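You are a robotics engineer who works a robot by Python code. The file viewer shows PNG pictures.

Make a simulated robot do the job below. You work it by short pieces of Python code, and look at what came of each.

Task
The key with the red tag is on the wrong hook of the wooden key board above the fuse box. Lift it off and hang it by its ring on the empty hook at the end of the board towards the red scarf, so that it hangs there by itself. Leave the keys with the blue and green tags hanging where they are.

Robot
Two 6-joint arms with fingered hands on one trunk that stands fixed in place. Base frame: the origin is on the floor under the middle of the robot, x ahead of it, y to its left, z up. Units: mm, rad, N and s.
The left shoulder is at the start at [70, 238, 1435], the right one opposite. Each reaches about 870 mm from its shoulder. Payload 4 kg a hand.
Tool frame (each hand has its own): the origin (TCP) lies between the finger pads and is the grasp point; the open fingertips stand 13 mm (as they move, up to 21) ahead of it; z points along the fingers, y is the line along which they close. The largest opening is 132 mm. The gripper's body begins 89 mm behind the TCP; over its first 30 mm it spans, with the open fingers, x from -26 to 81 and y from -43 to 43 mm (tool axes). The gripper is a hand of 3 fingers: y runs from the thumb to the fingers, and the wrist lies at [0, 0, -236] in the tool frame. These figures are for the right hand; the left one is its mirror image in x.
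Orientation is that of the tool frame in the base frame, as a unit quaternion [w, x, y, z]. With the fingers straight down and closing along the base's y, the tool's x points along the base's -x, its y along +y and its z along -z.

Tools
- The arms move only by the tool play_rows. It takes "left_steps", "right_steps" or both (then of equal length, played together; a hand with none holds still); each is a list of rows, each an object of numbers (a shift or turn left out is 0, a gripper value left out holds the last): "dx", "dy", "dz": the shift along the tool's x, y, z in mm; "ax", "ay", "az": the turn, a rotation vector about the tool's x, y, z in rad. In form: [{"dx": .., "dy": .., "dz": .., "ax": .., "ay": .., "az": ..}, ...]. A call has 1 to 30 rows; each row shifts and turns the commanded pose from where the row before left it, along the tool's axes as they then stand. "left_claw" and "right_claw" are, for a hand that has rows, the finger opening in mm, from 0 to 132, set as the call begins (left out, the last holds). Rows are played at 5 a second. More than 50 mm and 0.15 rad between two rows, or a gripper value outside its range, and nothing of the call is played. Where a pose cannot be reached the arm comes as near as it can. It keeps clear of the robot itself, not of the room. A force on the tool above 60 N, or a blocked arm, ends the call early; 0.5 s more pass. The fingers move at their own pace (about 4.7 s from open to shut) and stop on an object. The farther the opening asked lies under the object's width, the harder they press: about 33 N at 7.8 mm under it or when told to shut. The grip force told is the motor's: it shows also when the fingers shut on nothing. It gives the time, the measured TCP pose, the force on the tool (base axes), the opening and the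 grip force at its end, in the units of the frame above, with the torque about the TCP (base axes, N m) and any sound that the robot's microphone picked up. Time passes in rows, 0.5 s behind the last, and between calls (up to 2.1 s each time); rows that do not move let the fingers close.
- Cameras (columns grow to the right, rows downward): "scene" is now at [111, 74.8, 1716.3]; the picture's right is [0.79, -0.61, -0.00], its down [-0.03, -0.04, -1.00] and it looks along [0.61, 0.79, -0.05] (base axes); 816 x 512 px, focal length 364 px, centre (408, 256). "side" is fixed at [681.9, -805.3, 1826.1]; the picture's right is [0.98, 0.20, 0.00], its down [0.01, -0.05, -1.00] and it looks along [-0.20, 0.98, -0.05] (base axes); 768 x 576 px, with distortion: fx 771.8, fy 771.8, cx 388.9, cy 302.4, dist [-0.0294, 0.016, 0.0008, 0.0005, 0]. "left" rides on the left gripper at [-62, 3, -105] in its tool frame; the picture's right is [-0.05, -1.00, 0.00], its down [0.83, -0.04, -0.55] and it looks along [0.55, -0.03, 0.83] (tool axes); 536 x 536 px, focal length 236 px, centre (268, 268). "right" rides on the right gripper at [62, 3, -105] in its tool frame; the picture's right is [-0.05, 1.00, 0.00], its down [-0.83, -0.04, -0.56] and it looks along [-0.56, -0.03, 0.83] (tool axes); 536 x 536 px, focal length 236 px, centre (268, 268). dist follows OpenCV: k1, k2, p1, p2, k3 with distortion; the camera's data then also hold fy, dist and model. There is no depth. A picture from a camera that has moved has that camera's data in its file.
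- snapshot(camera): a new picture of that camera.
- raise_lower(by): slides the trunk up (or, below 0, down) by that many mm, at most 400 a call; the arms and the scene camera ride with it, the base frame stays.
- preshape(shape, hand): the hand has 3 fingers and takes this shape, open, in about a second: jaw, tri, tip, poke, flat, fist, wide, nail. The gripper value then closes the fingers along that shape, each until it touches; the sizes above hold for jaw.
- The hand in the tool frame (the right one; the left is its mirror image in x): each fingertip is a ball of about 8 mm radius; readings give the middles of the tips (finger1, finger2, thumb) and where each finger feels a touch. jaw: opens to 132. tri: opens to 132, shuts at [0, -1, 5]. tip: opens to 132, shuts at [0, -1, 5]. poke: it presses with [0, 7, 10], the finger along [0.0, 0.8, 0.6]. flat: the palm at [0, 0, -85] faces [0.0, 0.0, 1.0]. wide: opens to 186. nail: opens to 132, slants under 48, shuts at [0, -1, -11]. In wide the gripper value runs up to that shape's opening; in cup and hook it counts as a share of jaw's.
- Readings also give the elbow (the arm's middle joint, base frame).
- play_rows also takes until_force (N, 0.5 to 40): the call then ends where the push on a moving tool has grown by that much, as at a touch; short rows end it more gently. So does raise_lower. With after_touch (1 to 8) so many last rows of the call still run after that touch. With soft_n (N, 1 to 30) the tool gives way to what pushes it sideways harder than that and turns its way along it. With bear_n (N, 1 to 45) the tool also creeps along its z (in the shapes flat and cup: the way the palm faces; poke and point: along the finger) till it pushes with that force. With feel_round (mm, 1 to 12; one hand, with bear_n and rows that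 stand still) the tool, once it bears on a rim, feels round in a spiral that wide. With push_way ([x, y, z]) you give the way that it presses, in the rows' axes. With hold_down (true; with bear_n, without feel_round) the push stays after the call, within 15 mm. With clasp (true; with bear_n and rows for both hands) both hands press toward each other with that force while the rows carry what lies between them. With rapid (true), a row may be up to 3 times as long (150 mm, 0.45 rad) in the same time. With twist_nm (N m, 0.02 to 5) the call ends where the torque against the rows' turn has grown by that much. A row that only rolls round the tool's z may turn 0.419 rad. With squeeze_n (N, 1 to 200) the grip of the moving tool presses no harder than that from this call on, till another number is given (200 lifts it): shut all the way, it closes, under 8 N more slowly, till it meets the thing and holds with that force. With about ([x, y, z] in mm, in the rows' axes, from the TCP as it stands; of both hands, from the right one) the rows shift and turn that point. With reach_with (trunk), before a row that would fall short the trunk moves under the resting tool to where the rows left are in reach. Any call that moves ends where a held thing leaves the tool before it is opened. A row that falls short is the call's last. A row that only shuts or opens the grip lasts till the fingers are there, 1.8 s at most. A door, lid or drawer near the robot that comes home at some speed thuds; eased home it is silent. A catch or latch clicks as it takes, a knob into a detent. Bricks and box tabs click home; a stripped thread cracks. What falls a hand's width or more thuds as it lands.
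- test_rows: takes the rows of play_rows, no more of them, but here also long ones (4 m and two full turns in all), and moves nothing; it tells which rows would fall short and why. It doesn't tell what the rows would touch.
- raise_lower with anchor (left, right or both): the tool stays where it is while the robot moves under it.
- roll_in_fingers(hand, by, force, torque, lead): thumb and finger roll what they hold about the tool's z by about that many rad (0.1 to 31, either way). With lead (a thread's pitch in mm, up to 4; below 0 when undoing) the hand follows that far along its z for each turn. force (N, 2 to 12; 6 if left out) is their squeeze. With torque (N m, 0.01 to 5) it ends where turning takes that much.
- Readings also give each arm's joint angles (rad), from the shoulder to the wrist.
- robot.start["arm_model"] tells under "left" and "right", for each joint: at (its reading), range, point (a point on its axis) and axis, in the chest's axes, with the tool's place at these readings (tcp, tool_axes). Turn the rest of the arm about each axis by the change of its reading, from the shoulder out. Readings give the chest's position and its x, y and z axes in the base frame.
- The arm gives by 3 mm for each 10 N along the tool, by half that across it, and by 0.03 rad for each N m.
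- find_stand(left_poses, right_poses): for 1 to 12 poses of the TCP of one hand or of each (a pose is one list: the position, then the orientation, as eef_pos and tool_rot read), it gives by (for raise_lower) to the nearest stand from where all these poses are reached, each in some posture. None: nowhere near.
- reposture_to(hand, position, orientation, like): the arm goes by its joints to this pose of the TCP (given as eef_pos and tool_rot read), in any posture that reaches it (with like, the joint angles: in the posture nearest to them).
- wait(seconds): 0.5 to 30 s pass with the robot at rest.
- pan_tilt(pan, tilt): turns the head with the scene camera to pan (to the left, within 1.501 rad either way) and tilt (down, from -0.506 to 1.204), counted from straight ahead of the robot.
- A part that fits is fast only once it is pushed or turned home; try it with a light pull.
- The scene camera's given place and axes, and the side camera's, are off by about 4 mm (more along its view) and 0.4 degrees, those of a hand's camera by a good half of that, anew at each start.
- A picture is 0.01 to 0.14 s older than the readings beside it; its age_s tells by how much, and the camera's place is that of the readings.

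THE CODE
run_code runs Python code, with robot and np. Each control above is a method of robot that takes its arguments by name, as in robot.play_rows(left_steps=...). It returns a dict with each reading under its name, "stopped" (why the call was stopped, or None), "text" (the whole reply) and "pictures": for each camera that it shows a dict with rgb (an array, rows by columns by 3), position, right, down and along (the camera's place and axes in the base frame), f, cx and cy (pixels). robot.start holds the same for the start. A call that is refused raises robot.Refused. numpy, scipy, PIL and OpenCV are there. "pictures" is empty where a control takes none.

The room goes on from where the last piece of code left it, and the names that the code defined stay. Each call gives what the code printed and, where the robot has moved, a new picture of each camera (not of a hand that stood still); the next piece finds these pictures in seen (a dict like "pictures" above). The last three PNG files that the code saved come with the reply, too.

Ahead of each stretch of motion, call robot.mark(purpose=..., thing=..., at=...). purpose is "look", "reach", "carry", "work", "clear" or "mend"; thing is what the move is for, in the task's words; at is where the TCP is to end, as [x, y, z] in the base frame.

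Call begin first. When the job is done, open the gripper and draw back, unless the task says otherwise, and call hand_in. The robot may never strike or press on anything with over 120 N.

Request:
begin()

```text
The code runs in /workdir/runs/start0.
t: 0.0
left_eef_pos: [324.2, 498.8, 1566.0]
left_tool_rot: [0.0, 0.001, 1.0, -0.001]
left_contact_force: [-0.5, -0.5, -0.6]
left_wrist_torque: [0.0, 0.02, 0.04]
left_gripper_width: 131.7
left_grip_force: 0.2
left_shape: jaw
left_fingertips: [[-11.4, 74.6, 4.8], [11.7, 74.8, 5.4], [0.4, -75.1, 3.8]]
left_joint angles: [0.272, 2.41, 0.0, 1.45, -0.757, 1.93, -1.656]
left_elbow: [32.8, 452.9, 1675.3]
right_eef_pos: [657.6, -237.5, 1159.6]
right_tool_rot: [-0.001, 0.001, 1.0, 0.001]
right_contact_force: [0.6, 0.1, -0.2]
right_wrist_torque: [-0.01, 0.01, 0.0]
right_gripper_width: 132.0
right_grip_force: 0.1
right_shape: jaw
right_fingertips: [[12.3, 74.5, 5.6], [-11.9, 74.0, 4.6], [-0.2, -75.3, 4.1]]
right_joint angles: [1.004, 0.0, 0.0, 1.016, 0.0, -2.018, -1.571]
right_elbow: [358.5, -238.9, 1290.9]
trunk travel left (down, up): [-881.0, 59.0]
chest position: [3.6, 1.7, 1436.3]
chest axes: [[1.0, 0.0, -0.0025], [0.0, 1.0, -0.0009], [0.0025, 0.0009, 1.0]]
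head pan, tilt: [0.913, 0.049]
at 0 s; pictures: scene, right, left, side
```

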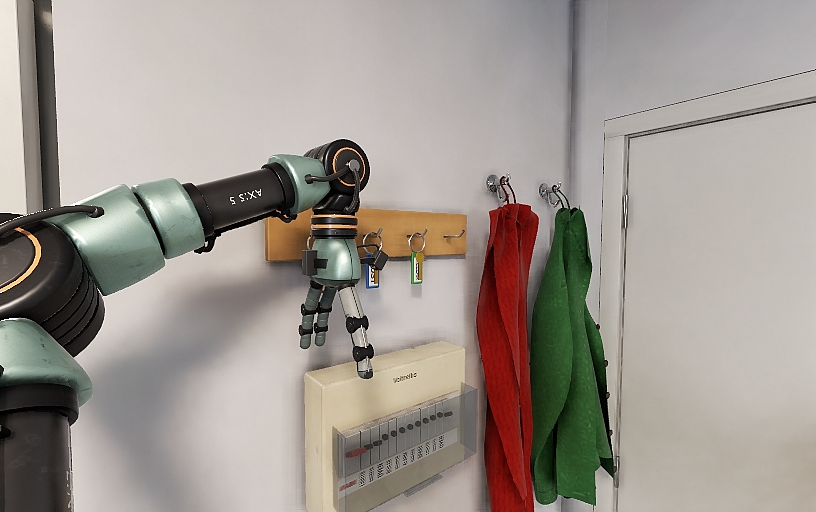

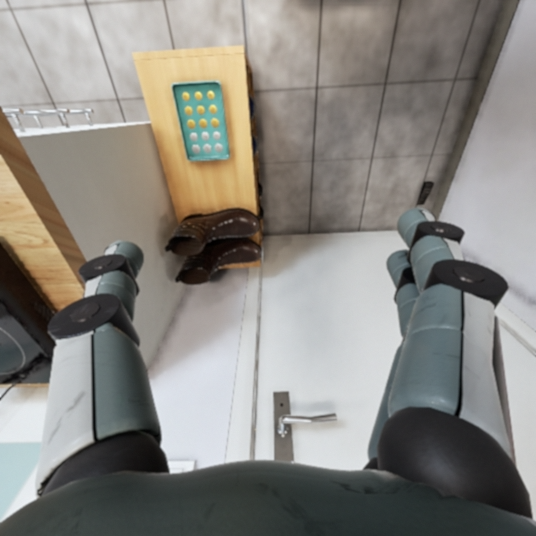

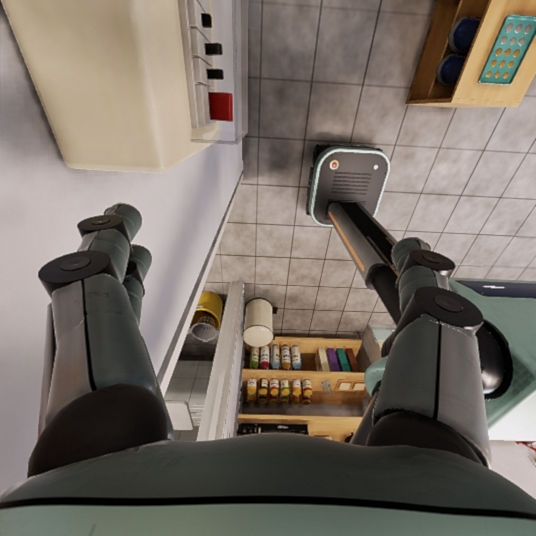

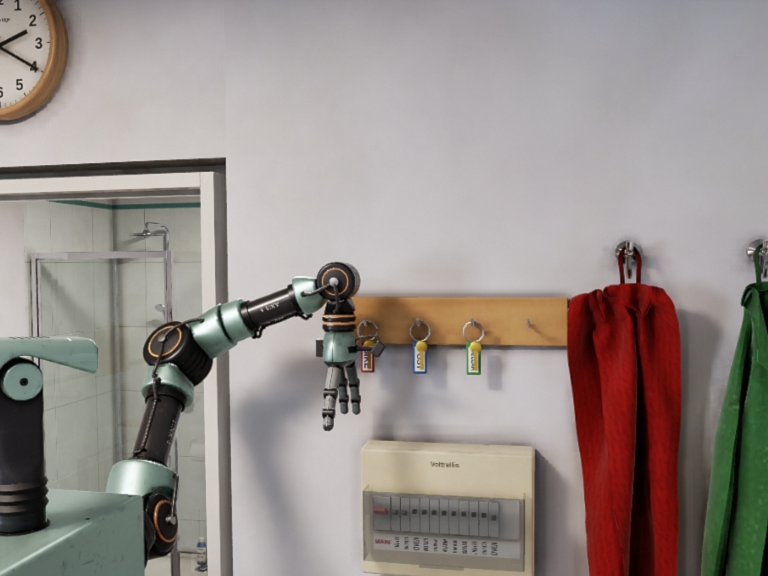

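```python
from PIL import Image
import json
S=robot.start
print(S.keys())
for k,v in S['pictures'].items():
    print(k,{a:b for a,b in v.items() if a!='rgb'})
print(S['arm_model'])
def crop(pic,box,s,name):
    im=Image.fromarray(np.asarray(pic['rgb']).astype(np.uint8)).crop(box)
    im=im.resize((im.width*s,im.height*s),Image.BICUBIC); im.save(name)
crop(S['pictures']['side'],(340,280,580,400),5,'a.png')
crop(S['pictures']['scene'],(340,195,490,305),7,'b.png')
```

```text
dict_keys(['stopped', 'text', 't', 'left_eef_pos', 'left_tool_rot', 'left_contact_force', 'left_wrist_torque', 'left_gripper_width', 'left_grip_force', 'left_shape', 'left_fingertips', 'left_joint angles', 'left_elbow', 'right_eef_pos', 'right_tool_rot', 'right_contact_force', 'right_wrist_torque', 'right_gripper_width', 'right_grip_force', 'right_shape', 'right_fingertips', 'right_joint angles', 'right_elbow', 'trunk travel left (down, up)', 'chest position', 'chest axes', 'head pan, tilt', 'pictures', 'arm_model'])
scene {'position': array([ 111. ,   74.8, 1716.3]), 'right': array([ 0.7907, -0.6121, -0.0014]), 'down': array([-0.0328, -0.0402, -0.9987]), 'along': array([ 0.6113,  0.7897, -0.0519]), 'f': 363.9, 'cx': 408.0, 'cy': 256.0, 'age_s': 0.029}
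right {'position': array([ 595.1, -232.7, 1264.2]), 'right': array([ 0.0547,  0.9985, -0.002 ]), 'down': array([ 0.8306, -0.0443,  0.5551]), 'along': array([ 0.5542, -0.0321, -0.8317]), 'f': 236.5, 'cx': 268.0, 'cy': 268.0, 'age_s': 0.028}
left {'position': array([ 385.3,  502.9, 1669.8]), 'right': array([ 5.070e-02, -9.988e-01,  4.000e-04]), 'down': array([-0.8305, -0.0419,  0.5555]), 'along': array([-0.5548, -0.0285, -0.8316]), 'f': 236.5, 'cx': 268.0, 'cy': 268.0, 'age_s': 0.039}
side {'position': array([ 681.9, -805.3, 1826.1]), 'right': array([0.9792, 0.203 , 0.    ]), 'down': array([ 0.0102, -0.0492, -0.9987]), 'along': array([-0.2027,  0.9779, -0.0503]), 'f': 771.8, 'cx': 388.9, 'cy': 302.4, 'fy': 771.8, 'dist': array([-0.0294,  0.016 ,  0.0008,  0.0005,  0.    ]), 'model': 'radial', 'age_s': 0.051}
{'left': {'at': [0.27157, 2.40995, 0.0, 1.45019, -0.75817, 1.92981, -1.65684], 'range': [[-1.15192, 2.96706], [-0.40143, 2.56563], [0.0, 0.0], [0.03491, 2.51327], [-2.86234, 2.86234], [-2.00713, 2.00713], [-3.00197, 3.00197]], 'point': [[66.5, 166.5, 0.8], [66.5, 236.3, 0.8], [47.1, 300.5, 69.8], [30.7, 450.3, 238.7], [115.3, 478.2, 294.9], [315.1, 495.3, 371.0], [315.3, 495.4, 316.0]], 'axis': [[0.0, -1.0, -0.0009], [0.9627, -0.0002, 0.2706], [0.0, 0.0, 0.0], [0.1808, 0.7447, -0.6424], [-0.9315, -0.0801, -0.3549], [-0.0858, 0.9963, 0.0005], [-0.0038, -0.0008, 1.0]], 'slides': [False, False, False, False, False, False, False], 'tcp': [316.0, 495.5, 134.7], 'tool_axes': [[-1.0, 0.0002, -0.0038], [0.0002, 1.0, 0.0008], [0.0038, 0.0008, -1.0]]}, 'right': {'at': [1.00374, 0.00035, 0.0, 1.01491, 0.0007, -2.01725, -1.5701], 'range': [[-1.15192, 2.96706], [-0.40143, 2.56563], [0.0, 0.0], [0.03491, 2.51327], [-2.86234, 2.86234], [-2.00713, 2.00713], [-3.00197, 3.00197]], 'point':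 [[66.5, -169.2, 0.4], [66.5, -239.0, 0.4], [147.7, -239.0, -51.1], [353.3, -239.0, -145.8], [457.2, -239.0, -128.8], [650.3, -239.2, -35.4], [650.5, -239.1, -90.4]], 'axis': [[0.0, -1.0, -0.0009], [-0.535, 0.0008, -0.8448], [0.0, 0.0, 0.0], [-0.0003, -1.0, -0.0007], [0.9003, -0.0006, 0.4353], [-0.0001, -1.0, -0.0013], [0.004, 0.0013, -1.0]], 'slides': [False, False, False, False, False, False, False], 'tcp': [651.2, -238.9, -271.8], 'tool_axes': [[-1.0, 0.0008, -0.004], [0.0008, 1.0, 0.0013], [0.004, 0.0013, -1.0]]}}
at 0 s; pictures: a.png, b.png
```

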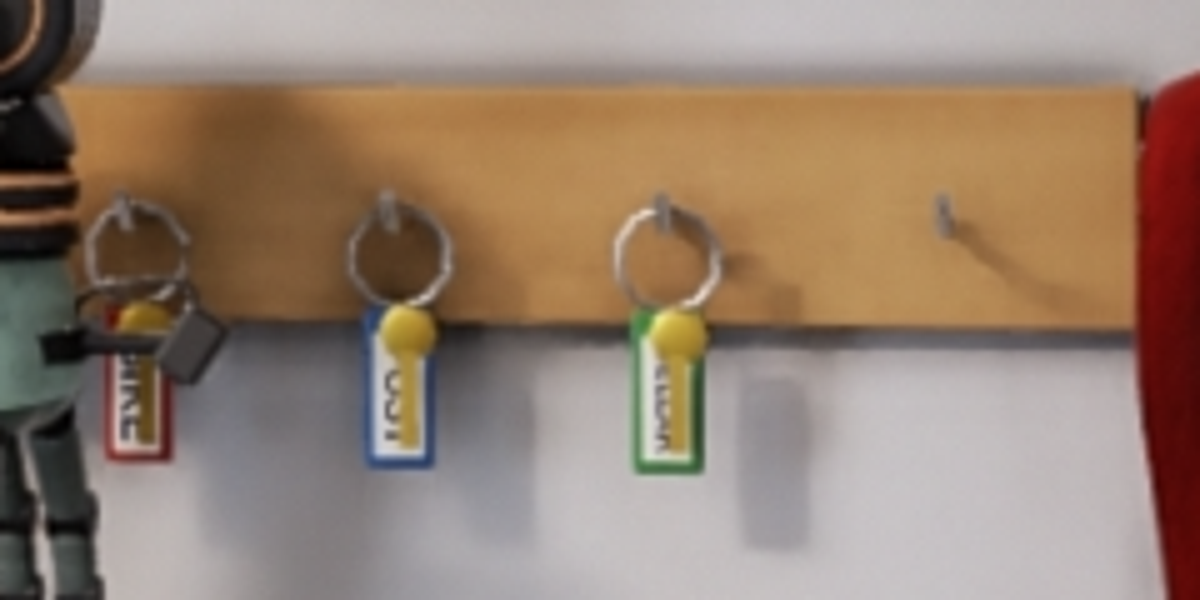

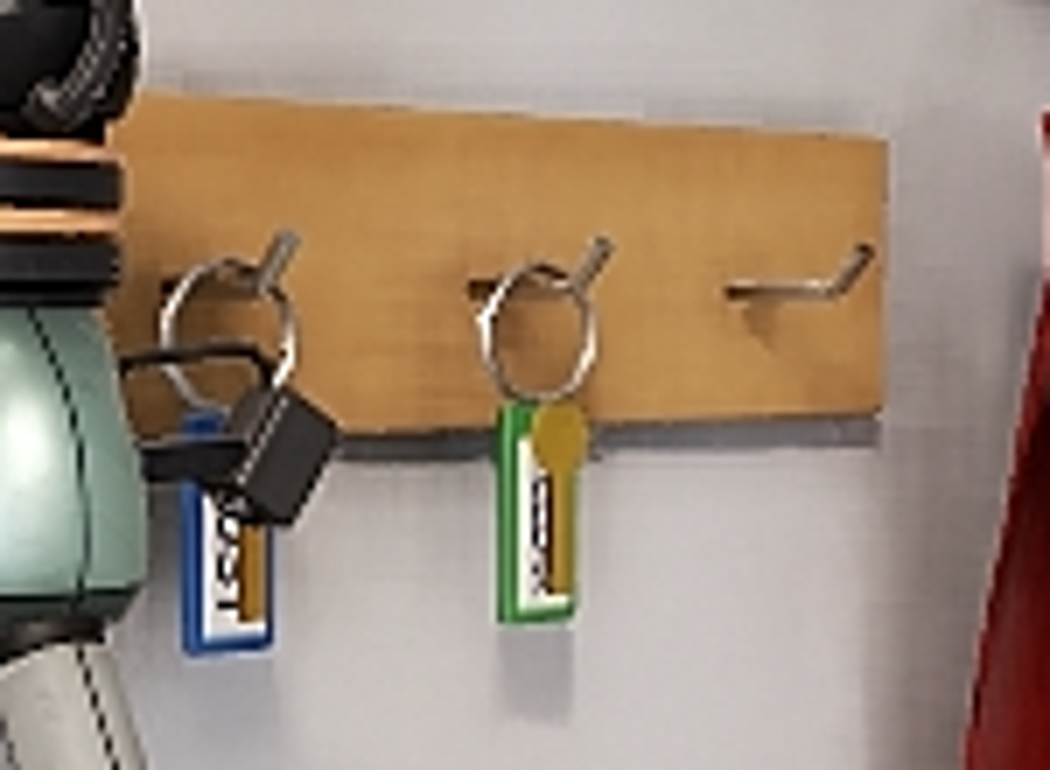

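```python
import cv2
from scipy.spatial.transform import Rotation as Rot
np.set_printoptions(precision=2,suppress=True,linewidth=160)
def ray(p,u,v):
    fy=p.get('fy',p['f'])
    if 'dist' in p:
        K=np.array([[p['f'],0,p['cx']],[0,fy,p['cy']],[0,0,1]])
        x,y=cv2.undistortPoints(np.array([[[u,v]]],float),K,np.array(p['dist']))[0,0]
    else:
        x,y=(u-p['cx'])/p['f'],(v-p['cy'])/fy
    d=p['right']*x+p['down']*y+p['along']
    return np.array(p['position'],float),d/np.linalg.norm(d)
def proj(p,P):
    d=np.array(P,float)-p['position']
    c=np.array([d@p['right'],d@p['down'],d@p['along']])
    fy=p.get('fy',p['f'])
    if 'dist' in p:
        K=np.array([[p['f'],0,p['cx']],[0,fy,p['cy']],[0,0,1]])
        return cv2.projectPoints(c[None],np.zeros(3),np.zeros(3),K,np.array(p['dist']))[0].ravel()
    return np.array([p['cx']+p['f']*c[0]/c[2],p['cy']+fy*c[1]/c[2]])
def tri(rs):
    A=np.zeros((3,3));b=np.zeros(3)
    for o,d in rs:
        M=np.eye(3)-np.outer(d,d);A+=M;b+=M@o
    P=np.linalg.solve(A,b)
    return P,[round(float(np.linalg.norm(np.cross(P-o,d))),1) for o,d in rs]
def onplane(r,ax,val):
    o,d=r;return o+d*(val-o[ax])/d[ax]
sd=S['pictures']['side'];sc=S['pictures']['scene']
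pts={'board TR':((1135,88),(888,140)),'board BR':((1135,327),(882,412)),
'hook4 tip':((942,197),(866,247)),'hook4 bend':((944,230),(832,291)),'hook4 base':((950,230),(730,291)),
'hook3 tip':((661,197),(604,242)),'hook2 tip':((387,193),(288,235)),
'ring3 c':((668,260),(539,335)),'ring2 c':((400,255),(228,338)),
'green BL':((634,473),(505,625)),'green BR':((705,473),(577,618)),'blue BL':((366,468),(190,660)),'blue BR':((435,468),(274,652))}
for k,(a,b) in pts.items():
    print(k,*tri([ray(sd,340+a[0]/5,280+a[1]/5),ray(sc,340+b[0]/7,195+b[1]/7)]))
for k,a,b in [('fuse top back L',(368,439),(306,371)),('fuse top front R',(534,449),(465,348))]:
    print(k,*tri([ray(sd,*a),ray(sc,*b)]))
def R_of(q): return Rot.from_quat([q[1],q[2],q[3],q[0]]).as_matrix()
R=R_of(S['left_tool_rot']);p=np.array(S['left_eef_pos'])
for t in S['left_fingertips']:
    P=p+R@np.array(t);print(P,proj(sd,P),proj(sc,P))
crop(sd,(300,350,390,440),10,'a.png')
crop(sc,(290,300,390,400),9,'b.png')
```

```text
board TR [ 714.89  639.84 1764.7 ] [0.7, 0.7]
board BR [ 715.98  642.59 1677.18] [1.2, 1.2]
hook4 tip [ 646.99  584.42 1728.38] [1.4, 1.4]
hook4 bend [ 647.46  598.23 1715.67] [1.5, 1.5]
hook4 base [ 648.43  641.91 1714.  ] [3.3, 3.3]
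hook3 tip [ 547.17  582.95 1727.82] [2.2, 2.2]
hook2 tip [ 447.29  581.57 1728.11] [2.4, 2.4]
ring3 c [ 547.29  610.05 1702.93] [2.4, 2.4]
ring2 c [ 447.66  609.13 1703.18] [2.5, 2.5]
green BL [ 535.47  610.14 1624.36] [3.0, 3.0]
green BR [ 561.5   611.02 1624.55] [2.5, 2.5]
blue BL [ 435.45  608.28 1623.79] [3.2, 3.2]
blue BR [ 461.2   610.18 1623.79] [2.7, 2.7]
fuse top back L [ 340.11  649.26 1488.5 ] [5.3, 5.3]
fuse top front R [ 658.56  590.   1490.03] [3.1, 3.1]
[ 335.75  573.37 1561.05] [357.07 406.6 ] [322.12 342.14]
[ 312.65  573.61 1560.45] [345.06 406.42] [307.09 345.36]
[ 323.65  423.69 1562.35] [328.23 421.78] [368.22 372.82]
at 0 s; pictures: a.png, b.png
```

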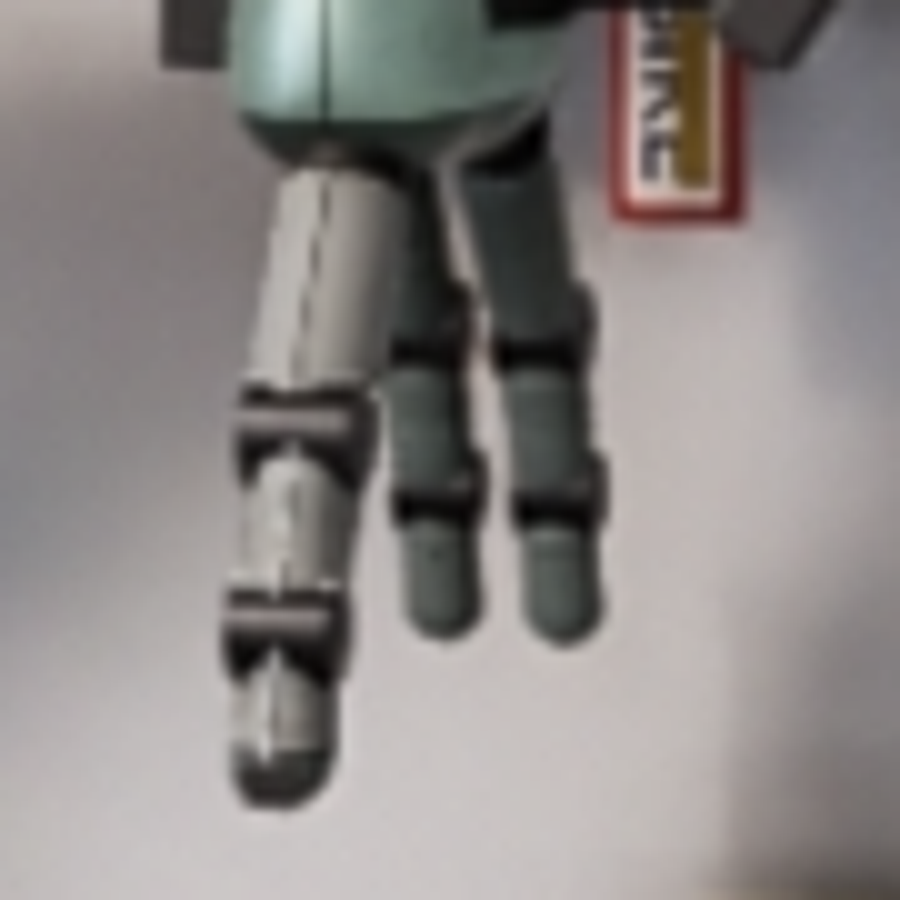

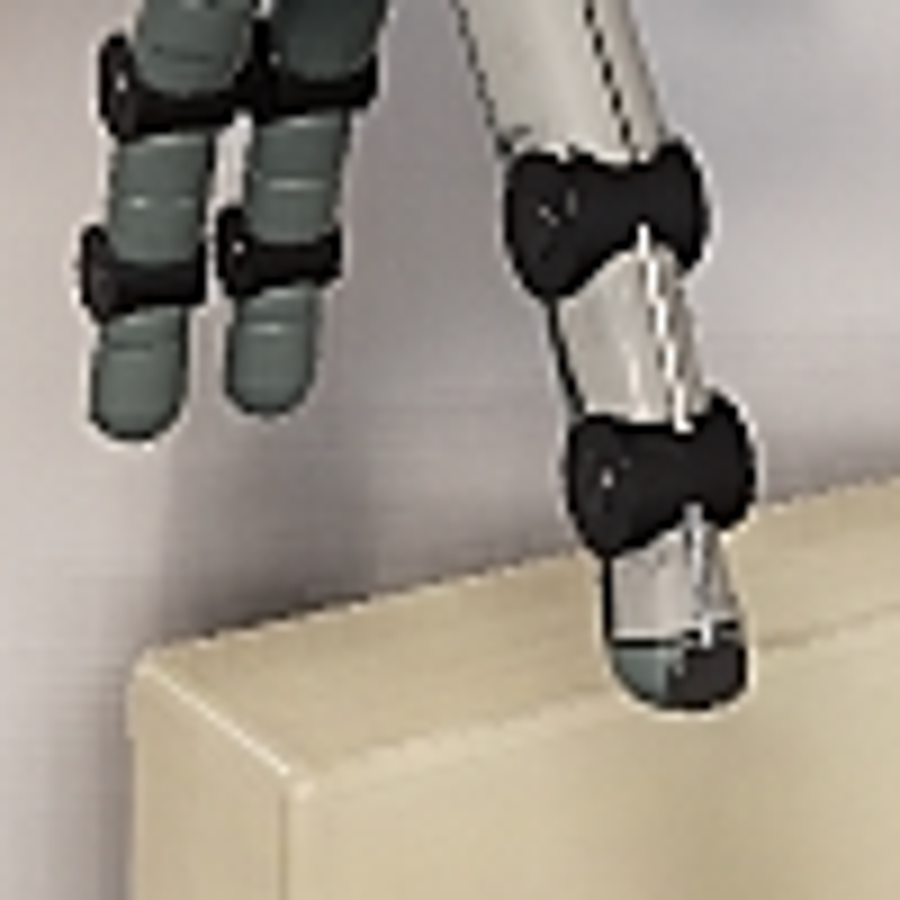

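```python
offs={'side':np.array([-0.7,3.8]),'scene':np.array([-2.2,-1.2])}
for k,(a,b) in pts.items():
    print(k,*tri([ray(sd,340+a[0]/5+0.7,280+a[1]/5-3.8),ray(sc,340+b[0]/7+2.2,195+b[1]/7+1.2)]))
for k,a in {'red BL':(105,462),'red BR':(174,462),'red ring c':(137,252),'red TL':(105,305)}.items():
    print(k,onplane(ray(sd,340+a[0]/5+0.7,280+a[1]/5-3.8),1,603))
AM=S['arm_model']['left']
def fk(q,chest=None):
    chest=np.array(S['chest position']) if chest is None else np.array(chest)
    Rr=np.eye(3);t=np.zeros(3);P=[]
    for i in range(7):
        a=np.array(AM['axis'][i]);p=np.array(AM['point'][i])
        P.append(Rr@p+t)
        if np.linalg.norm(a)<.5: continue
        Ri=Rot.from_rotvec(a/np.linalg.norm(a)*(q[i]-AM['at'][i])).as_matrix()
        t=Rr@(p-Ri@p)+t;Rr=Rr@Ri
    C=np.array(S['chest axes']).T
    return chest+C@(Rr@np.array(AM['tcp'])+t), C@Rr@np.array(AM['tool_axes']).T,[chest+C@x for x in P]
print(fk(S['left_joint angles']))
from scipy.optimize import least_squares
idx=[0,1,3,4,5,6]
lo=np.array([AM['range'][i][0] for i in idx]);hi=np.array([AM['range'][i][1] for i in idx])
def full(x): return np.array([x[0],x[1],0,x[2],x[3],x[4],x[5]])
def ik(P,Rt,q0,chest=None):
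    def f(x):
        p,r,_=fk(full(x),chest);p=p+r[:,2]*5
        return np.r_[p-P,200*Rot.from_matrix(r@Rt.T).as_rotvec()]
    s=least_squares(f,np.clip(np.array(q0)[idx],lo+1e-4,hi-1e-4),bounds=(lo,hi))
    return full(s.x),np.linalg.norm(s.fun)
def allik(P,Rt,chest=None,n=25):
    out=[];rng=np.random.default_rng(0)
    for i in range(n):
        q,e=ik(np.array(P,float),Rt,full(rng.uniform(lo,hi)),chest)
        if e<1 and not any(np.abs(q-o).max()<.05 for o in out): out.append(q)
    return out
Rup=np.array([[0,0,-1],[-1,0,0],[0,1,0]],float).T
def quat(R):
    q=Rot.from_matrix(R).as_quat();return [float(q[3]),float(q[0]),float(q[1]),float(q[2])]
for P in [(348,520,1650),(348,604,1650),(348,550,1680),(648,550,1680),(648,604,1660)]:
    print(P)
    for q in allik(P,Rup): print('   ',q,fk(q)[2][3])
print(robot.find_stand(left_poses=[list(P)+quat(Rup) for P in [(348,520,1650),(348,604,1650),(348,550,1680),(648,550,1680),(648,604,1660)]]))
```

```text
board TR [ 716.54  635.48 1766.86] [4.3, 4.3]
board BR [ 717.19  637.65 1679.65] [3.8, 3.8]
hook4 tip [ 648.63  580.65 1730.66] [3.4, 3.4]
hook4 bend [ 649.06  594.28 1718.02] [3.3, 3.3]
hook4 base [ 650.12  637.71 1716.4 ] [1.7, 1.7]
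hook3 tip [ 549.12  579.86 1730.24] [2.5, 2.5]
hook2 tip [ 449.45  579.26 1730.66] [2.2, 2.2]
ring3 c [ 549.16  606.55 1705.45] [2.4, 2.4]
ring2 c [ 449.75  606.33 1705.81] [2.2, 2.2]
green BL [ 536.95  605.88 1627.21] [1.8, 1.8]
green BR [ 562.91  606.64 1627.38] [2.3, 2.3]
blue BL [ 437.17  604.39 1626.76] [1.6, 1.6]
blue BR [ 462.86  606.16 1626.73] [2.1, 2.1]
red BL [ 337.53  603.   1627.98]
red BR [ 364.24  603.   1628.73]
red ring c [ 350.06  603.   1707.72]
red TL [ 337.65  603.   1687.48]
(array([ 319.86,  497.09, 1569.92]), array([[-1., -0.,  0.],
       [-0.,  1., -0.],
       [-0., -0., -1.]]), [array([  70.1 ,  168.2 , 1436.78]), array([  70.1 ,  238.  , 1436.72]), array([  50.84,  302.26, 1505.71]), array([  34.79,  452.2 , 1674.51]), array([ 119.5 ,  480.16, 1730.53]), array([ 319.44,  497.36, 1806.23]), array([ 319.53,  497.35, 1751.22])])
(348, 520, 1650)
    [ 1.15  0.24  0.    2.16  1.77  1.7  -1.72] [ 366.11  314.61 1335.67]
    [ 1.15  0.24  0.    2.16 -1.37 -1.7   1.42] [ 366.09  314.66 1335.67]
(348, 604, 1650)
    [ 1.08  0.71  0.    2.09  2.21  1.9  -1.49] [ 298.36  447.38 1348.68]
    [ 0.23  2.43  0.    2.09 -2.21  1.9   0.18] [  44.06  447.31 1680.01]
    [ 0.23  2.43  0.    2.09  0.93 -1.9  -2.96] [  44.06  447.39 1679.93]
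    [ 1.08  0.71  0.    2.09 -0.93 -1.9   1.66] [ 298.35  447.39 1348.68]
(348, 550, 1680)
    [ 1.24  0.37  0.    2.07 -1.24 -1.74  1.43] [ 362.28  353.86 1366.66]
    [ 1.24  0.37  0.    2.07  1.9   1.75 -1.71] [ 362.3   353.82 1366.66]
(648, 550, 1680)
    [ 1.72  0.12  0.    0.5  -1.51 -1.47  2.49] [ 380.83  275.05 1512.87]
    [ 1.72  0.12  0.    0.5   1.63  1.47 -0.65] [ 380.83  275.03 1512.88]
(648, 604, 1660)
    [ 1.69  0.2   0.    0.48 -1.47 -1.39  2.52] [ 378.01  303.11 1505.08]
    [ 1.69  0.2   0.    0.48  1.67  1.39 -0.62] [ 378.01  303.09 1505.09]
{'stopped': None, 'text': 'by: None', 'by': None, 'pictures': {}}
at 0 s; pictures: scene, side
```

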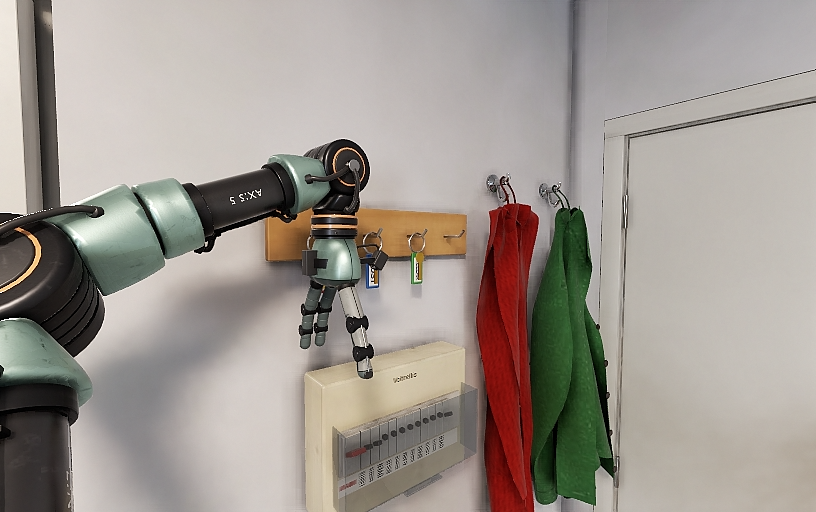

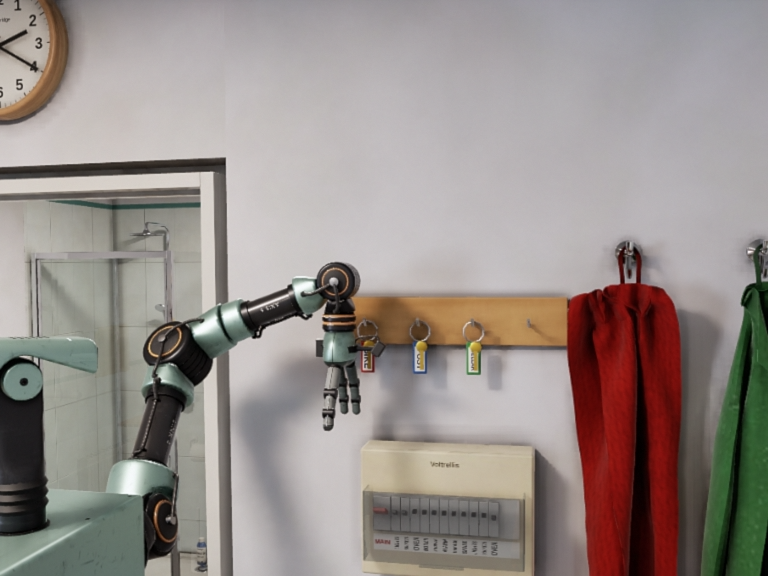

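```python
for P in [(348,520,1650),(348,550,1650),(348,604,1650),(348,550,1680),(500,550,1680),(648,550,1680),(648,604,1660)]:
    print(P,robot.find_stand(left_poses=[list(P)+quat(Rup)])['text'])
def rows_to(p0,R0,way):
    rows=[];p=np.array(p0,float);R=R0
    for P,Rt in way:
        d=R.T@(np.array(P,float)-p);a=Rot.from_matrix(R.T@Rt).as_rotvec()
        rows.append(dict(dx=float(d[0]),dy=float(d[1]),dz=float(d[2]),ax=float(a[0]),ay=float(a[1]),az=float(a[2])))
        p=np.array(P,float);R=Rt
    return rows
p0=np.array(S['left_eef_pos']);R0=R_of(S['left_tool_rot'])
print(robot.test_rows(left_steps=rows_to(p0,R0,[((348,530,1650),Rup)]))['text'])
```

```text
(348, 520, 1650) by: 0.0
(348, 550, 1650) by: 0.0
(348, 604, 1650) by: 0.0
(348, 550, 1680) by: 0.0
(500, 550, 1680) by: 0.0
(648, 550, 1680) by: None
(648, 604, 1660) by: None
left hand would fall short: row 1 (row 1: joint 2 at its end (1 is at the shoulder); short by 49.0 mm and 1.1 rad; another posture of the arm reaches the last pose; with reach_with the robot looks for a place from which the rows are in reach)
left fingertips at the last pose, as now bent (base frame): [[272.0, 533.0, 1664.0], [272.0, 533.0, 1640.0], [421.0, 532.0, 1652.0]]
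at 0 s; pictures: scene, side
```

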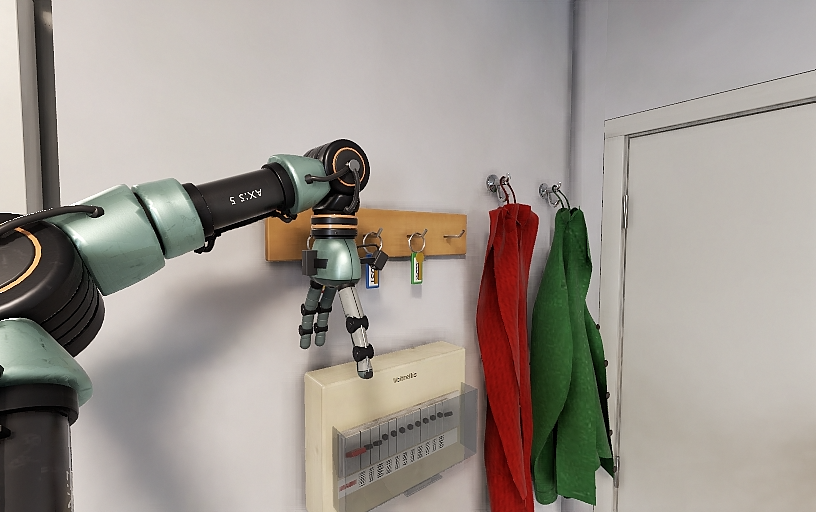

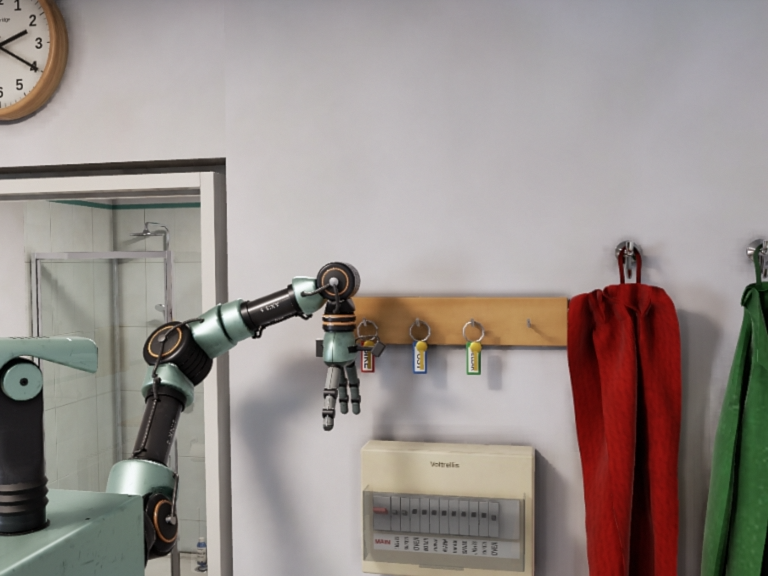

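```python
def Rg(tilt=0,yaw=0):
    # tilt: fingers pointing up; yaw: fingers pointing toward +x  (degrees)
    return Rot.from_euler('z',-yaw,degrees=True).as_matrix()@Rot.from_euler('x',tilt,degrees=True).as_matrix()@Rup
ch=np.array(S['chest position'])
for tilt in (0,10,20,30):
  for yaw in (0,10):
    o=[]
    for P in [(350,530,1650),(350,604,1650),(650,550,1680),(650,604,1665)]:
        w=np.array(P)-236*Rg(tilt,yaw)[:,2]
        o.append((round(np.linalg.norm(w-[70,238,1436])),robot.find_stand(left_poses=[list(P)+quat(Rg(tilt,yaw))])['by']))
    print(tilt,yaw,o)
for x in (600,610,620,630,640):
    print(x,robot.find_stand(left_poses=[[x,550,1680]+quat(Rup)])['by'])
for dz in (0,55):
  for tilt in (0,15):
    for P in [(350,520,1655),(350,604,1655),(650,550,1685),(650,604,1670)]:
        print(dz,tilt,P,[q for q in allik(P,Rg(tilt),ch+[0,0,dz],12) if q[1]<1.57])
```

```text
0 0 [(357, 0.0), (376, 0.0), (634, None), (637, None)]
0 10 [(326, 0.0), (348, 0.0), (597, 0.0), (601, 0.0)]
10 0 [(334, 0.0), (355, 0.0), (620, None), (624, None)]
10 10 [(302, 0.0), (326, 0.0), (583, 0.0), (588, 0.0)]
20 0 [(318, 0.0), (342, 0.0), (609, None), (616, None)]
20 10 [(285, 0.0), (313, -100.0), (573, 0.0), (581, 0.0)]
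30 0 [(309, 0.0), (337, -100.0), (603, 0.0), (612, None)]
30 10 [(278, 0.0), (310, -100.0), (570, 0.0), (580, 0.0)]
600 0.0
610 0.0
620 0.0
630 None
640 None
0 0 (350, 520, 1655) [array([ 1.16,  0.23,  0.  ,  2.14,  1.77,  1.7 , -1.72]), array([ 1.16,  0.23,  0.  ,  2.14, -1.37, -1.7 ,  1.42])]
0 0 (350, 604, 1655) [array([ 1.1 ,  0.69,  0.  ,  2.07,  2.2 ,  1.88, -1.5 ]), array([ 1.1 ,  0.69,  0.  ,  2.07, -0.94, -1.88,  1.64])]
0 0 (650, 550, 1685) [array([ 1.77,  0.11,  0.  ,  0.42, -1.52, -1.47,  2.53]), array([ 1.77,  0.11,  0.  ,  0.42,  1.62,  1.47, -0.62])]
0 0 (650, 604, 1670) [array([ 1.79,  0.2 ,  0.  ,  0.33, -1.51, -1.38,  2.59]), array([ 1.79,  0.2 ,  0.  ,  0.33,  1.64,  1.38, -0.55])]
0 15 (350, 520, 1655) [array([ 0.94,  0.35,  0.  ,  2.27,  1.85,  1.53, -1.6 ]), array([ 0.94,  0.35,  0.  ,  2.27, -1.29, -1.53,  1.54])]
0 15 (350, 604, 1655) [array([ 0.81,  0.94,  0.  ,  2.18, -0.82, -1.81,  1.9 ]), array([ 0.81,  0.94,  0.  ,  2.18,  2.32,  1.81, -1.24])]
0 15 (650, 550, 1685) [array([ 1.51,  0.14,  0.  ,  0.75, -1.68, -1.31,  2.49]), array([ 1.51,  0.14,  0.  ,  0.75,  1.46,  1.31, -0.65])]
0 15 (650, 604, 1670) [array([ 1.51,  0.23,  0.  ,  0.69, -1.64, -1.24,  2.56]), array([ 1.51,  0.23,  0.  ,  0.69,  1.5 ,  1.24, -0.58])]
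55 0 (350, 520, 1655) [array([ 0.97,  0.29,  0.  ,  2.26,  1.79,  1.75, -1.63]), array([ 0.97,  0.29,  0.  ,  2.26, -1.35, -1.75,  1.51])]
55 0 (350, 604, 1655) []
55 0 (650, 550, 1685) [array([ 1.53,  0.12,  0.  ,  0.73, -1.49, -1.48,  2.45]), array([ 1.53,  0.12,  0.  ,  0.73,  1.65,  1.48, -0.69])]
55 0 (650, 604, 1670) [array([ 1.52,  0.22,  0.  ,  0.68,  1.71,  1.4 , -0.65]), array([ 1.52,  0.22,  0.  ,  0.68, -1.43, -1.4 ,  2.49])]
55 15 (350, 520, 1655) [array([ 0.73,  0.42,  0.  ,  2.35, -1.29, -1.6 ,  1.68]), array([ 0.73,  0.42,  0.  ,  2.35,  1.85,  1.6 , -1.46])]
55 15 (350, 604, 1655) [array([ 0.53,  1.19,  0.  ,  2.26, -0.68, -2.  ,  2.22]), array([ 0.53,  1.19,  0.  ,  2.26,  2.47,  2.  , -0.92])]
55 15 (650, 550, 1685) [array([ 1.35,  0.15,  0.  ,  0.89, -1.67, -1.32,  2.5 ]), array([ 1.35,  0.15,  0.  ,  0.89,  1.47,  1.32, -0.64])]
55 15 (650, 604, 1670) [array([ 1.34,  0.24,  0.  ,  0.83, -1.61, -1.26,  2.57]), array([ 1.34,  0.24,  0.  ,  0.83,  1.53,  1.26, -0.57])]
at 0 s; pictures: scene, side
```

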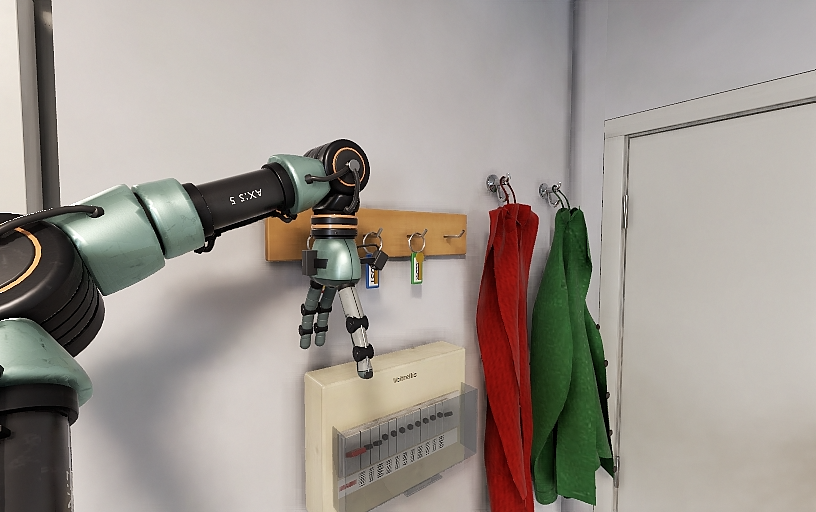

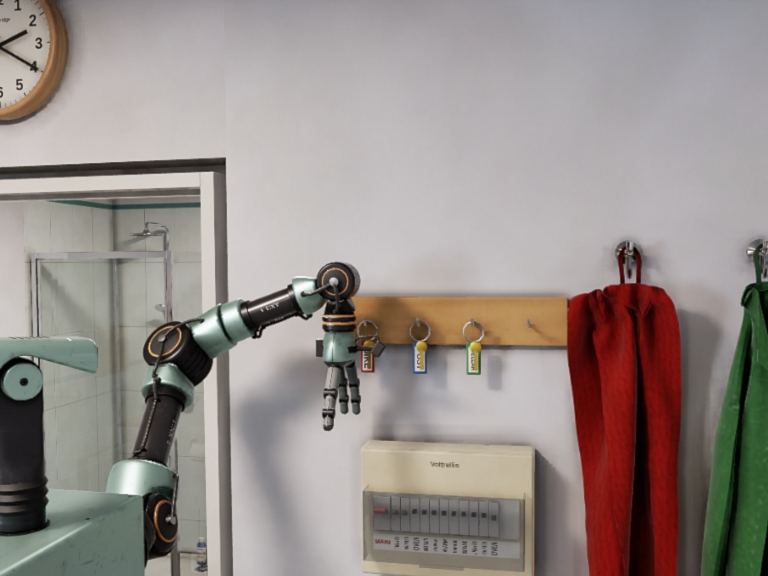

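```python
q0=np.array(S['left_joint angles'])
hand=np.array([[x,y,z] for x in(-28,28) for y in(-84,82) for z in (-60,13)]+[[-81,0,-105],[-81,0,-89]],float)
def show(qa,qb,n=10):
    pa=fk(qa)[0];pb=fk(qb)[0]
    for s in np.linspace(0,1,n+1):
        q=qa+(qb-qa)*s;p,r,J=fk(q);H=p+r[:,2]*5+hand@r.T
        u=np.clip((p-pa)@(pb-pa)/((pb-pa)@(pb-pa)),0,1)
        print(f'{s:.1f}',p.round(),'z',r[:,2],'elb',J[3].round(),'wr',J[5].round(),'hand ymax',H[:,1].max().round(),'zmin',H[:,2].min().round(),'dev',np.linalg.norm(p-pa-u*(pb-pa)).round())
for P in [(350,520,1660)]:
    for q in allik(P,Rg(0),n=12):
        print(P,q);show(q0,q)
# door frame, scarf
for k,a,b in [('scarf hook',(627,252),(493,186))]:
    print(k,*tri([ray(sd,*a),ray(sc,*b)]))
for a in [(227,300),(213,300),(202,300)]: print([onplane(ray(sd,*a),1,y).round() for y in (630,650)])
for a in [(58,150),(40,150),(24,150)]: print([onplane(ray(sc,*a),1,y).round() for y in (630,650)])
```

```text
(350, 520, 1660) [ 1.18  0.23  0.    2.13  1.77  1.69 -1.73]
0.0 [ 320.  497. 1570.] z [ 0. -0. -1.] elb [  35.  452. 1675.] wr [ 319.  497. 1806.] hand ymax 579.0 zmin 1552.0 dev 0.0
0.1 [ 325.  437. 1544.] z [ 0.04 -0.42 -0.91] elb [  32.  499. 1622.] wr [ 315.  536. 1758.] hand ymax 538.0 zmin 1491.0 dev 65.0
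0.2 [ 313.  379. 1554.] z [-0.03 -0.75 -0.66] elb [  42.  533. 1563.] wr [ 321.  556. 1710.] hand ymax 476.0 zmin 1477.0 dev 120.0
0.3 [ 283.  340. 1588.] z [-0.22 -0.92 -0.33] elb [  65.  553. 1503.] wr [ 336.  557. 1667.] hand ymax 413.0 zmin 1503.0 dev 162.0
0.4 [ 241.  333. 1630.] z [-0.48 -0.88 -0.02] elb [ 100.  558. 1446.] wr [ 355.  540. 1634.] hand ymax 419.0 zmin 1551.0 dev 191.0
0.5 [ 198.  360. 1662.] z [-0.74 -0.64  0.21] elb [ 145.  549. 1397.] wr [ 374.  510. 1613.] hand ymax 463.0 zmin 1585.0 dev 204.0
0.6 [ 172.  411. 1677.] z [-0.92 -0.25  0.3 ] elb [ 196.  524. 1359.] wr [ 389.  470. 1605.] hand ymax 510.0 zmin 1613.0 dev 198.0
0.7 [ 174.  470. 1673.] z [-0.94  0.2   0.28] elb [ 249.  486. 1335.] wr [ 396.  423. 1608.] hand ymax 558.0 zmin 1628.0 dev 175.0
0.8 [ 210.  518. 1661.] z [-0.77  0.61  0.17] elb [ 298.  436. 1325.] wr [ 393.  373. 1621.] hand ymax 596.0 zmin 1617.0 dev 133.0
0.9 [ 275.  536. 1652.] z [-0.44  0.9   0.05] elb [ 340.  377. 1329.] wr [ 377.  324. 1639.] hand ymax 589.0 zmin 1614.0 dev 74.0
1.0 [ 350.  515. 1660.] z [ 0.  1. -0.] elb [ 370.  311. 1345.] wr [ 350.  279. 1660.] hand ymax 533.0 zmin 1632.0 dev 0.0
(350, 520, 1660) [ 1.18  0.23  0.    2.13 -1.37 -1.69  1.41]
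0.0 [ 320.  497. 1570.] z [ 0. -0. -1.] elb [  35.  452. 1675.] wr [ 319.  497. 1806.] hand ymax 579.0 zmin 1552.0 dev 0.0
0.1 [ 407.  506. 1543.] z [ 0.39 -0.13 -0.91] elb [  32.  499. 1622.] wr [ 315.  536. 1758.] hand ymax 599.0 zmin 1499.0 dev 92.0
0.2 [ 488.  492. 1555.] z [ 0.71 -0.27 -0.65] elb [  42.  533. 1563.] wr [ 321.  556. 1710.] hand ymax 587.0 zmin 1483.0 dev 165.0
0.3 [ 546.  468. 1606.] z [ 0.89 -0.37 -0.26] elb [  65.  553. 1503.] wr [ 336.  557. 1667.] hand ymax 572.0 zmin 1517.0 dev 209.0
0.4 [ 567.  448. 1680.] z [ 0.9  -0.39  0.19] elb [ 100.  558. 1446.] wr [ 355.  540. 1634.] hand ymax 561.0 zmin 1588.0 dev 228.0
0.5 [ 548.  442. 1757.] z [ 0.74 -0.29  0.61] elb [ 145.  549. 1397.] wr [ 374.  510. 1613.] hand ymax 534.0 zmin 1655.0 dev 233.0
0.6 [ 497.  456. 1815.] z [ 0.46 -0.06  0.89] elb [ 196.  524. 1359.] wr [ 389.  470. 1605.] hand ymax 547.0 zmin 1694.0 dev 221.0
0.7 [ 433.  486. 1833.] z [0.15 0.27 0.95] elb [ 249.  486. 1335.] wr [ 396.  423. 1608.] hand ymax 572.0 zmin 1725.0 dev 194.0
0.8 [ 377.  518. 1806.] z [-0.07  0.62  0.78] elb [ 298.  436. 1325.] wr [ 393.  373. 1621.] hand ymax 599.0 zmin 1710.0 dev 149.0
0.9 [ 348.  535. 1742.] z [-0.12  0.89  0.43] elb [ 340.  377. 1329.] wr [ 377.  324. 1639.] hand ymax 586.0 zmin 1662.0 dev 84.0
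1.0 [ 350.  515. 1660.] z [ 0.  1. -0.] elb [ 370.  311. 1345.] wr [ 350.  279. 1660.] hand ymax 533.0 zmin 1632.0 dev 0.0
scarf hook [ 821.63  654.99 1843.81] [3.6, 3.6]
[array([  55.,  630., 1754.]), array([  46.,  650., 1753.])]
[array([  25.,  630., 1753.]), array([  16.,  650., 1752.])]
[array([   1.,  630., 1753.]), array([  -8.,  650., 1752.])]
[array([  55.,  630., 1812.]), array([  53.,  650., 1816.])]
[array([  41.,  630., 1810.]), array([  39.,  650., 1814.])]
[array([  29.,  630., 1809.]), array([  26.,  650., 1812.])]
at 0 s; pictures: none, as the robot has not moved
```

```python
from scipy.optimize import minimize
Ppre=np.array([350,510,1658.])
sols=allik(Ppre,Rg(0),n=12);print(sols)
def seg(qa,qb,n):
    return [fk(qa+(qb-qa)*s) for s in np.linspace(0,1,n+1)]
hand2=np.array([[x,y,z] for x in(-28,28) for y in(-60,60) for z in (-60,18)]+[[-81,0,-105],[-81,0,-89]],float)
def cost(x,qb):
    qa=full(x);A=seg(q0,qa,5);B=seg(qa,qb,9);F=A+B[1:]
    L=sum(np.linalg.norm(a[0]-b[0])+120*Rot.from_matrix(a[1].T@b[1]).magnitude() for a,b in zip(F,F[1:]))
    L+=60*(np.linalg.norm(qa-q0)+np.linalg.norm(qb-qa))
    pen=0
    for p,r,J in F[2:]:
        H=p+r[:,2]*5+hand2@r.T
        pen+=max(0,H[:,1].max()-550)**2+max(0,J[5][1]-490)**2
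    pa,pb=B[0][0],B[-1][0]
    for p,r,J in B:
        u=np.clip((p-pa)@(pb-pa)/((pb-pa)@(pb-pa)),0,1)
        pen+=max(0,np.linalg.norm(p-pa-u*(pb-pa))-140)**2+max(0,min(pa[2],pb[2])-20-p[2])**2
    return L+pen
res=[]
for qb in sols:
    b=list(zip(lo+.08,hi-.08));b[1]=(1.9,2.48);b[4]=(0.35,1.93)
    x0=((q0*.7+qb*.3))[idx];x0[1]=2.0;x0[2]=2.0;x0[4]=1.0
    r=minimize(cost,x0,args=(qb,),bounds=b,method='L-BFGS-B',options=dict(maxiter=60))
    qa=full(r.x);res.append((qa,qb));print(r.fun,qa,qb);show(q0,qa,4);show(qa,qb,8)
```

```text
[array([ 1.18,  0.18,  0.  ,  2.14,  1.72,  1.66, -1.74]), array([ 1.18,  0.18,  0.  ,  2.14, -1.42, -1.66,  1.4 ])]
1952.2904539926064 [ 0.07  1.9   0.    2.43 -0.23  1.93 -1.96] [ 1.18  0.18  0.    2.14  1.72  1.66 -1.74]
0.0 [ 320.  497. 1570.] z [ 0. -0. -1.] elb [  35.  452. 1675.] wr [ 319.  497. 1806.] hand ymax 579.0 zmin 1552.0 dev 0.0
0.2 [ 307.  431. 1486.] z [-0.24 -0.18 -0.95] elb [  53.  481. 1648.] wr [ 364.  473. 1711.] hand ymax 526.0 zmin 1443.0 dev 58.0
0.5 [ 261.  365. 1427.] z [-0.49 -0.29 -0.82] elb [  69.  505. 1616.] wr [ 378.  433. 1621.] hand ymax 458.0 zmin 1363.0 dev 75.0
0.8 [ 193.  310. 1399.] z [-0.72 -0.31 -0.61] elb [  83.  526. 1581.] wr [ 364.  384. 1544.] hand ymax 386.0 zmin 1321.0 dev 52.0
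1.0 [ 113.  276. 1400.] z [-0.9  -0.24 -0.37] elb [  93.  541. 1542.] wr [ 325.  333. 1487.] hand ymax 324.0 zmin 1317.0 dev 0.0
0.0 [ 113.  276. 1400.] z [-0.9  -0.24 -0.37] elb [  93.  541. 1542.] wr [ 325.  333. 1487.] hand ymax 324.0 zmin 1317.0 dev 0.0
0.1 [ 118.  250. 1452.] z [-0.89 -0.41 -0.22] elb [  92.  557. 1478.] wr [ 328.  346. 1504.] hand ymax 317.0 zmin 1363.0 dev 54.0
0.2 [ 117.  256. 1513.] z [-0.91 -0.42 -0.02] elb [ 109.  557. 1416.] wr [ 331.  355. 1518.] hand ymax 345.0 zmin 1431.0 dev 98.0
0.4 [ 113.  293. 1569.] z [-0.95 -0.28  0.16] elb [ 143.  543. 1362.] wr [ 337.  359. 1532.] hand ymax 391.0 zmin 1491.0 dev 127.0
0.5 [ 115.  355. 1608.] z [-0.97 -0.    0.25] elb [ 189.  514. 1322.] wr [ 344.  355. 1548.] hand ymax 443.0 zmin 1542.0 dev 140.0
0.6 [ 137.  425. 1626.] z [-0.91  0.34  0.25] elb [ 242.  473. 1299.] wr [ 352.  345. 1568.] hand ymax 514.0 zmin 1577.0 dev 137.0
0.8 [ 186.  485. 1631.] z [-0.72  0.67  0.16] elb [ 295.  421. 1296.] wr [ 357.  327. 1592.] hand ymax 561.0 zmin 1590.0 dev 116.0
0.9 [ 261.  516. 1636.] z [-0.41  0.91  0.06] elb [ 341.  360. 1312.] wr [ 358.  301. 1623.] hand ymax 568.0 zmin 1599.0 dev 72.0
1.0 [ 350.  505. 1658.] z [ 0.  1. -0.] elb [ 373.  294. 1343.] wr [ 350.  269. 1658.] hand ymax 523.0 zmin 1630.0 dev 0.0
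2064.691366046257 [ 0.38  1.9   0.    2.05  1.21  0.62 -0.2 ] [ 1.18  0.18  0.    2.14 -1.42 -1.66  1.4 ]
0.0 [ 320.  497. 1570.] z [ 0. -0. -1.] elb [  35.  452. 1675.] wr [ 319.  497. 1806.] hand ymax 579.0 zmin 1552.0 dev 0.0
0.2 [ 380.  365. 1561.] z [ 0.19 -0.56 -0.81] elb [  37.  481. 1646.] wr [ 335.  497. 1752.] hand ymax 467.0 zmin 1496.0 dev 88.0
0.5 [ 401.  265. 1631.] z [ 0.23 -0.93 -0.3 ] elb [  42.  505. 1614.] wr [ 346.  484. 1701.] hand ymax 383.0 zmin 1543.0 dev 94.0
0.8 [ 418.  242. 1717.] z [ 0.29 -0.92  0.26] elb [  49.  526. 1580.] wr [ 350.  460. 1656.] hand ymax 333.0 zmin 1627.0 dev 50.0
1.0 [ 457.  265. 1746.] z [ 0.47 -0.7   0.54] elb [  60.  541. 1544.] wr [ 347.  430. 1618.] hand ymax 351.0 zmin 1627.0 dev 0.0
0.0 [ 457.  265. 1746.] z [ 0.47 -0.7   0.54] elb [  60.  541. 1544.] wr [ 347.  430. 1618.] hand ymax 351.0 zmin 1627.0 dev 0.0
0.1 [ 482.  283. 1723.] z [ 0.57 -0.65  0.5 ] elb [  80.  557. 1483.] wr [ 346.  436. 1605.] hand ymax 374.0 zmin 1609.0 dev 36.0
0.2 [ 510.  313. 1721.] z [ 0.68 -0.51  0.53] elb [ 113.  557. 1426.] wr [ 350.  433. 1596.] hand ymax 406.0 zmin 1608.0 dev 70.0
0.4 [ 529.  356. 1739.] z [ 0.73 -0.28  0.63] elb [ 156.  543. 1377.] wr [ 357.  421. 1590.] hand ymax 441.0 zmin 1628.0 dev 103.0
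0.5 [ 525.  407. 1765.] z [0.68 0.03 0.73] elb [ 206.  514. 1342.] wr [ 364.  401. 1591.] hand ymax 474.0 zmin 1665.0 dev 130.0
0.6 [ 496.  460. 1780.] z [0.53 0.37 0.76] elb [ 257.  473. 1320.] wr [ 370.  374. 1599.] hand ymax 520.0 zmin 1682.0 dev 143.0
0.8 [ 448.  503. 1768.] z [0.33 0.68 0.65] elb [ 305.  421. 1314.] wr [ 371.  342. 1614.] hand ymax 548.0 zmin 1671.0 dev 128.0
0.9 [ 395.  522. 1725.] z [0.13 0.91 0.39] elb [ 345.  360. 1322.] wr [ 365.  306. 1634.] hand ymax 551.0 zmin 1652.0 dev 79.0
1.0 [ 350.  505. 1658.] z [ 0.  1. -0.] elb [ 373.  294. 1343.] wr [ 350.  269. 1658.] hand ymax 523.0 zmin 1630.0 dev 0.0
at 0 s; pictures: none, as the robot has not moved
```

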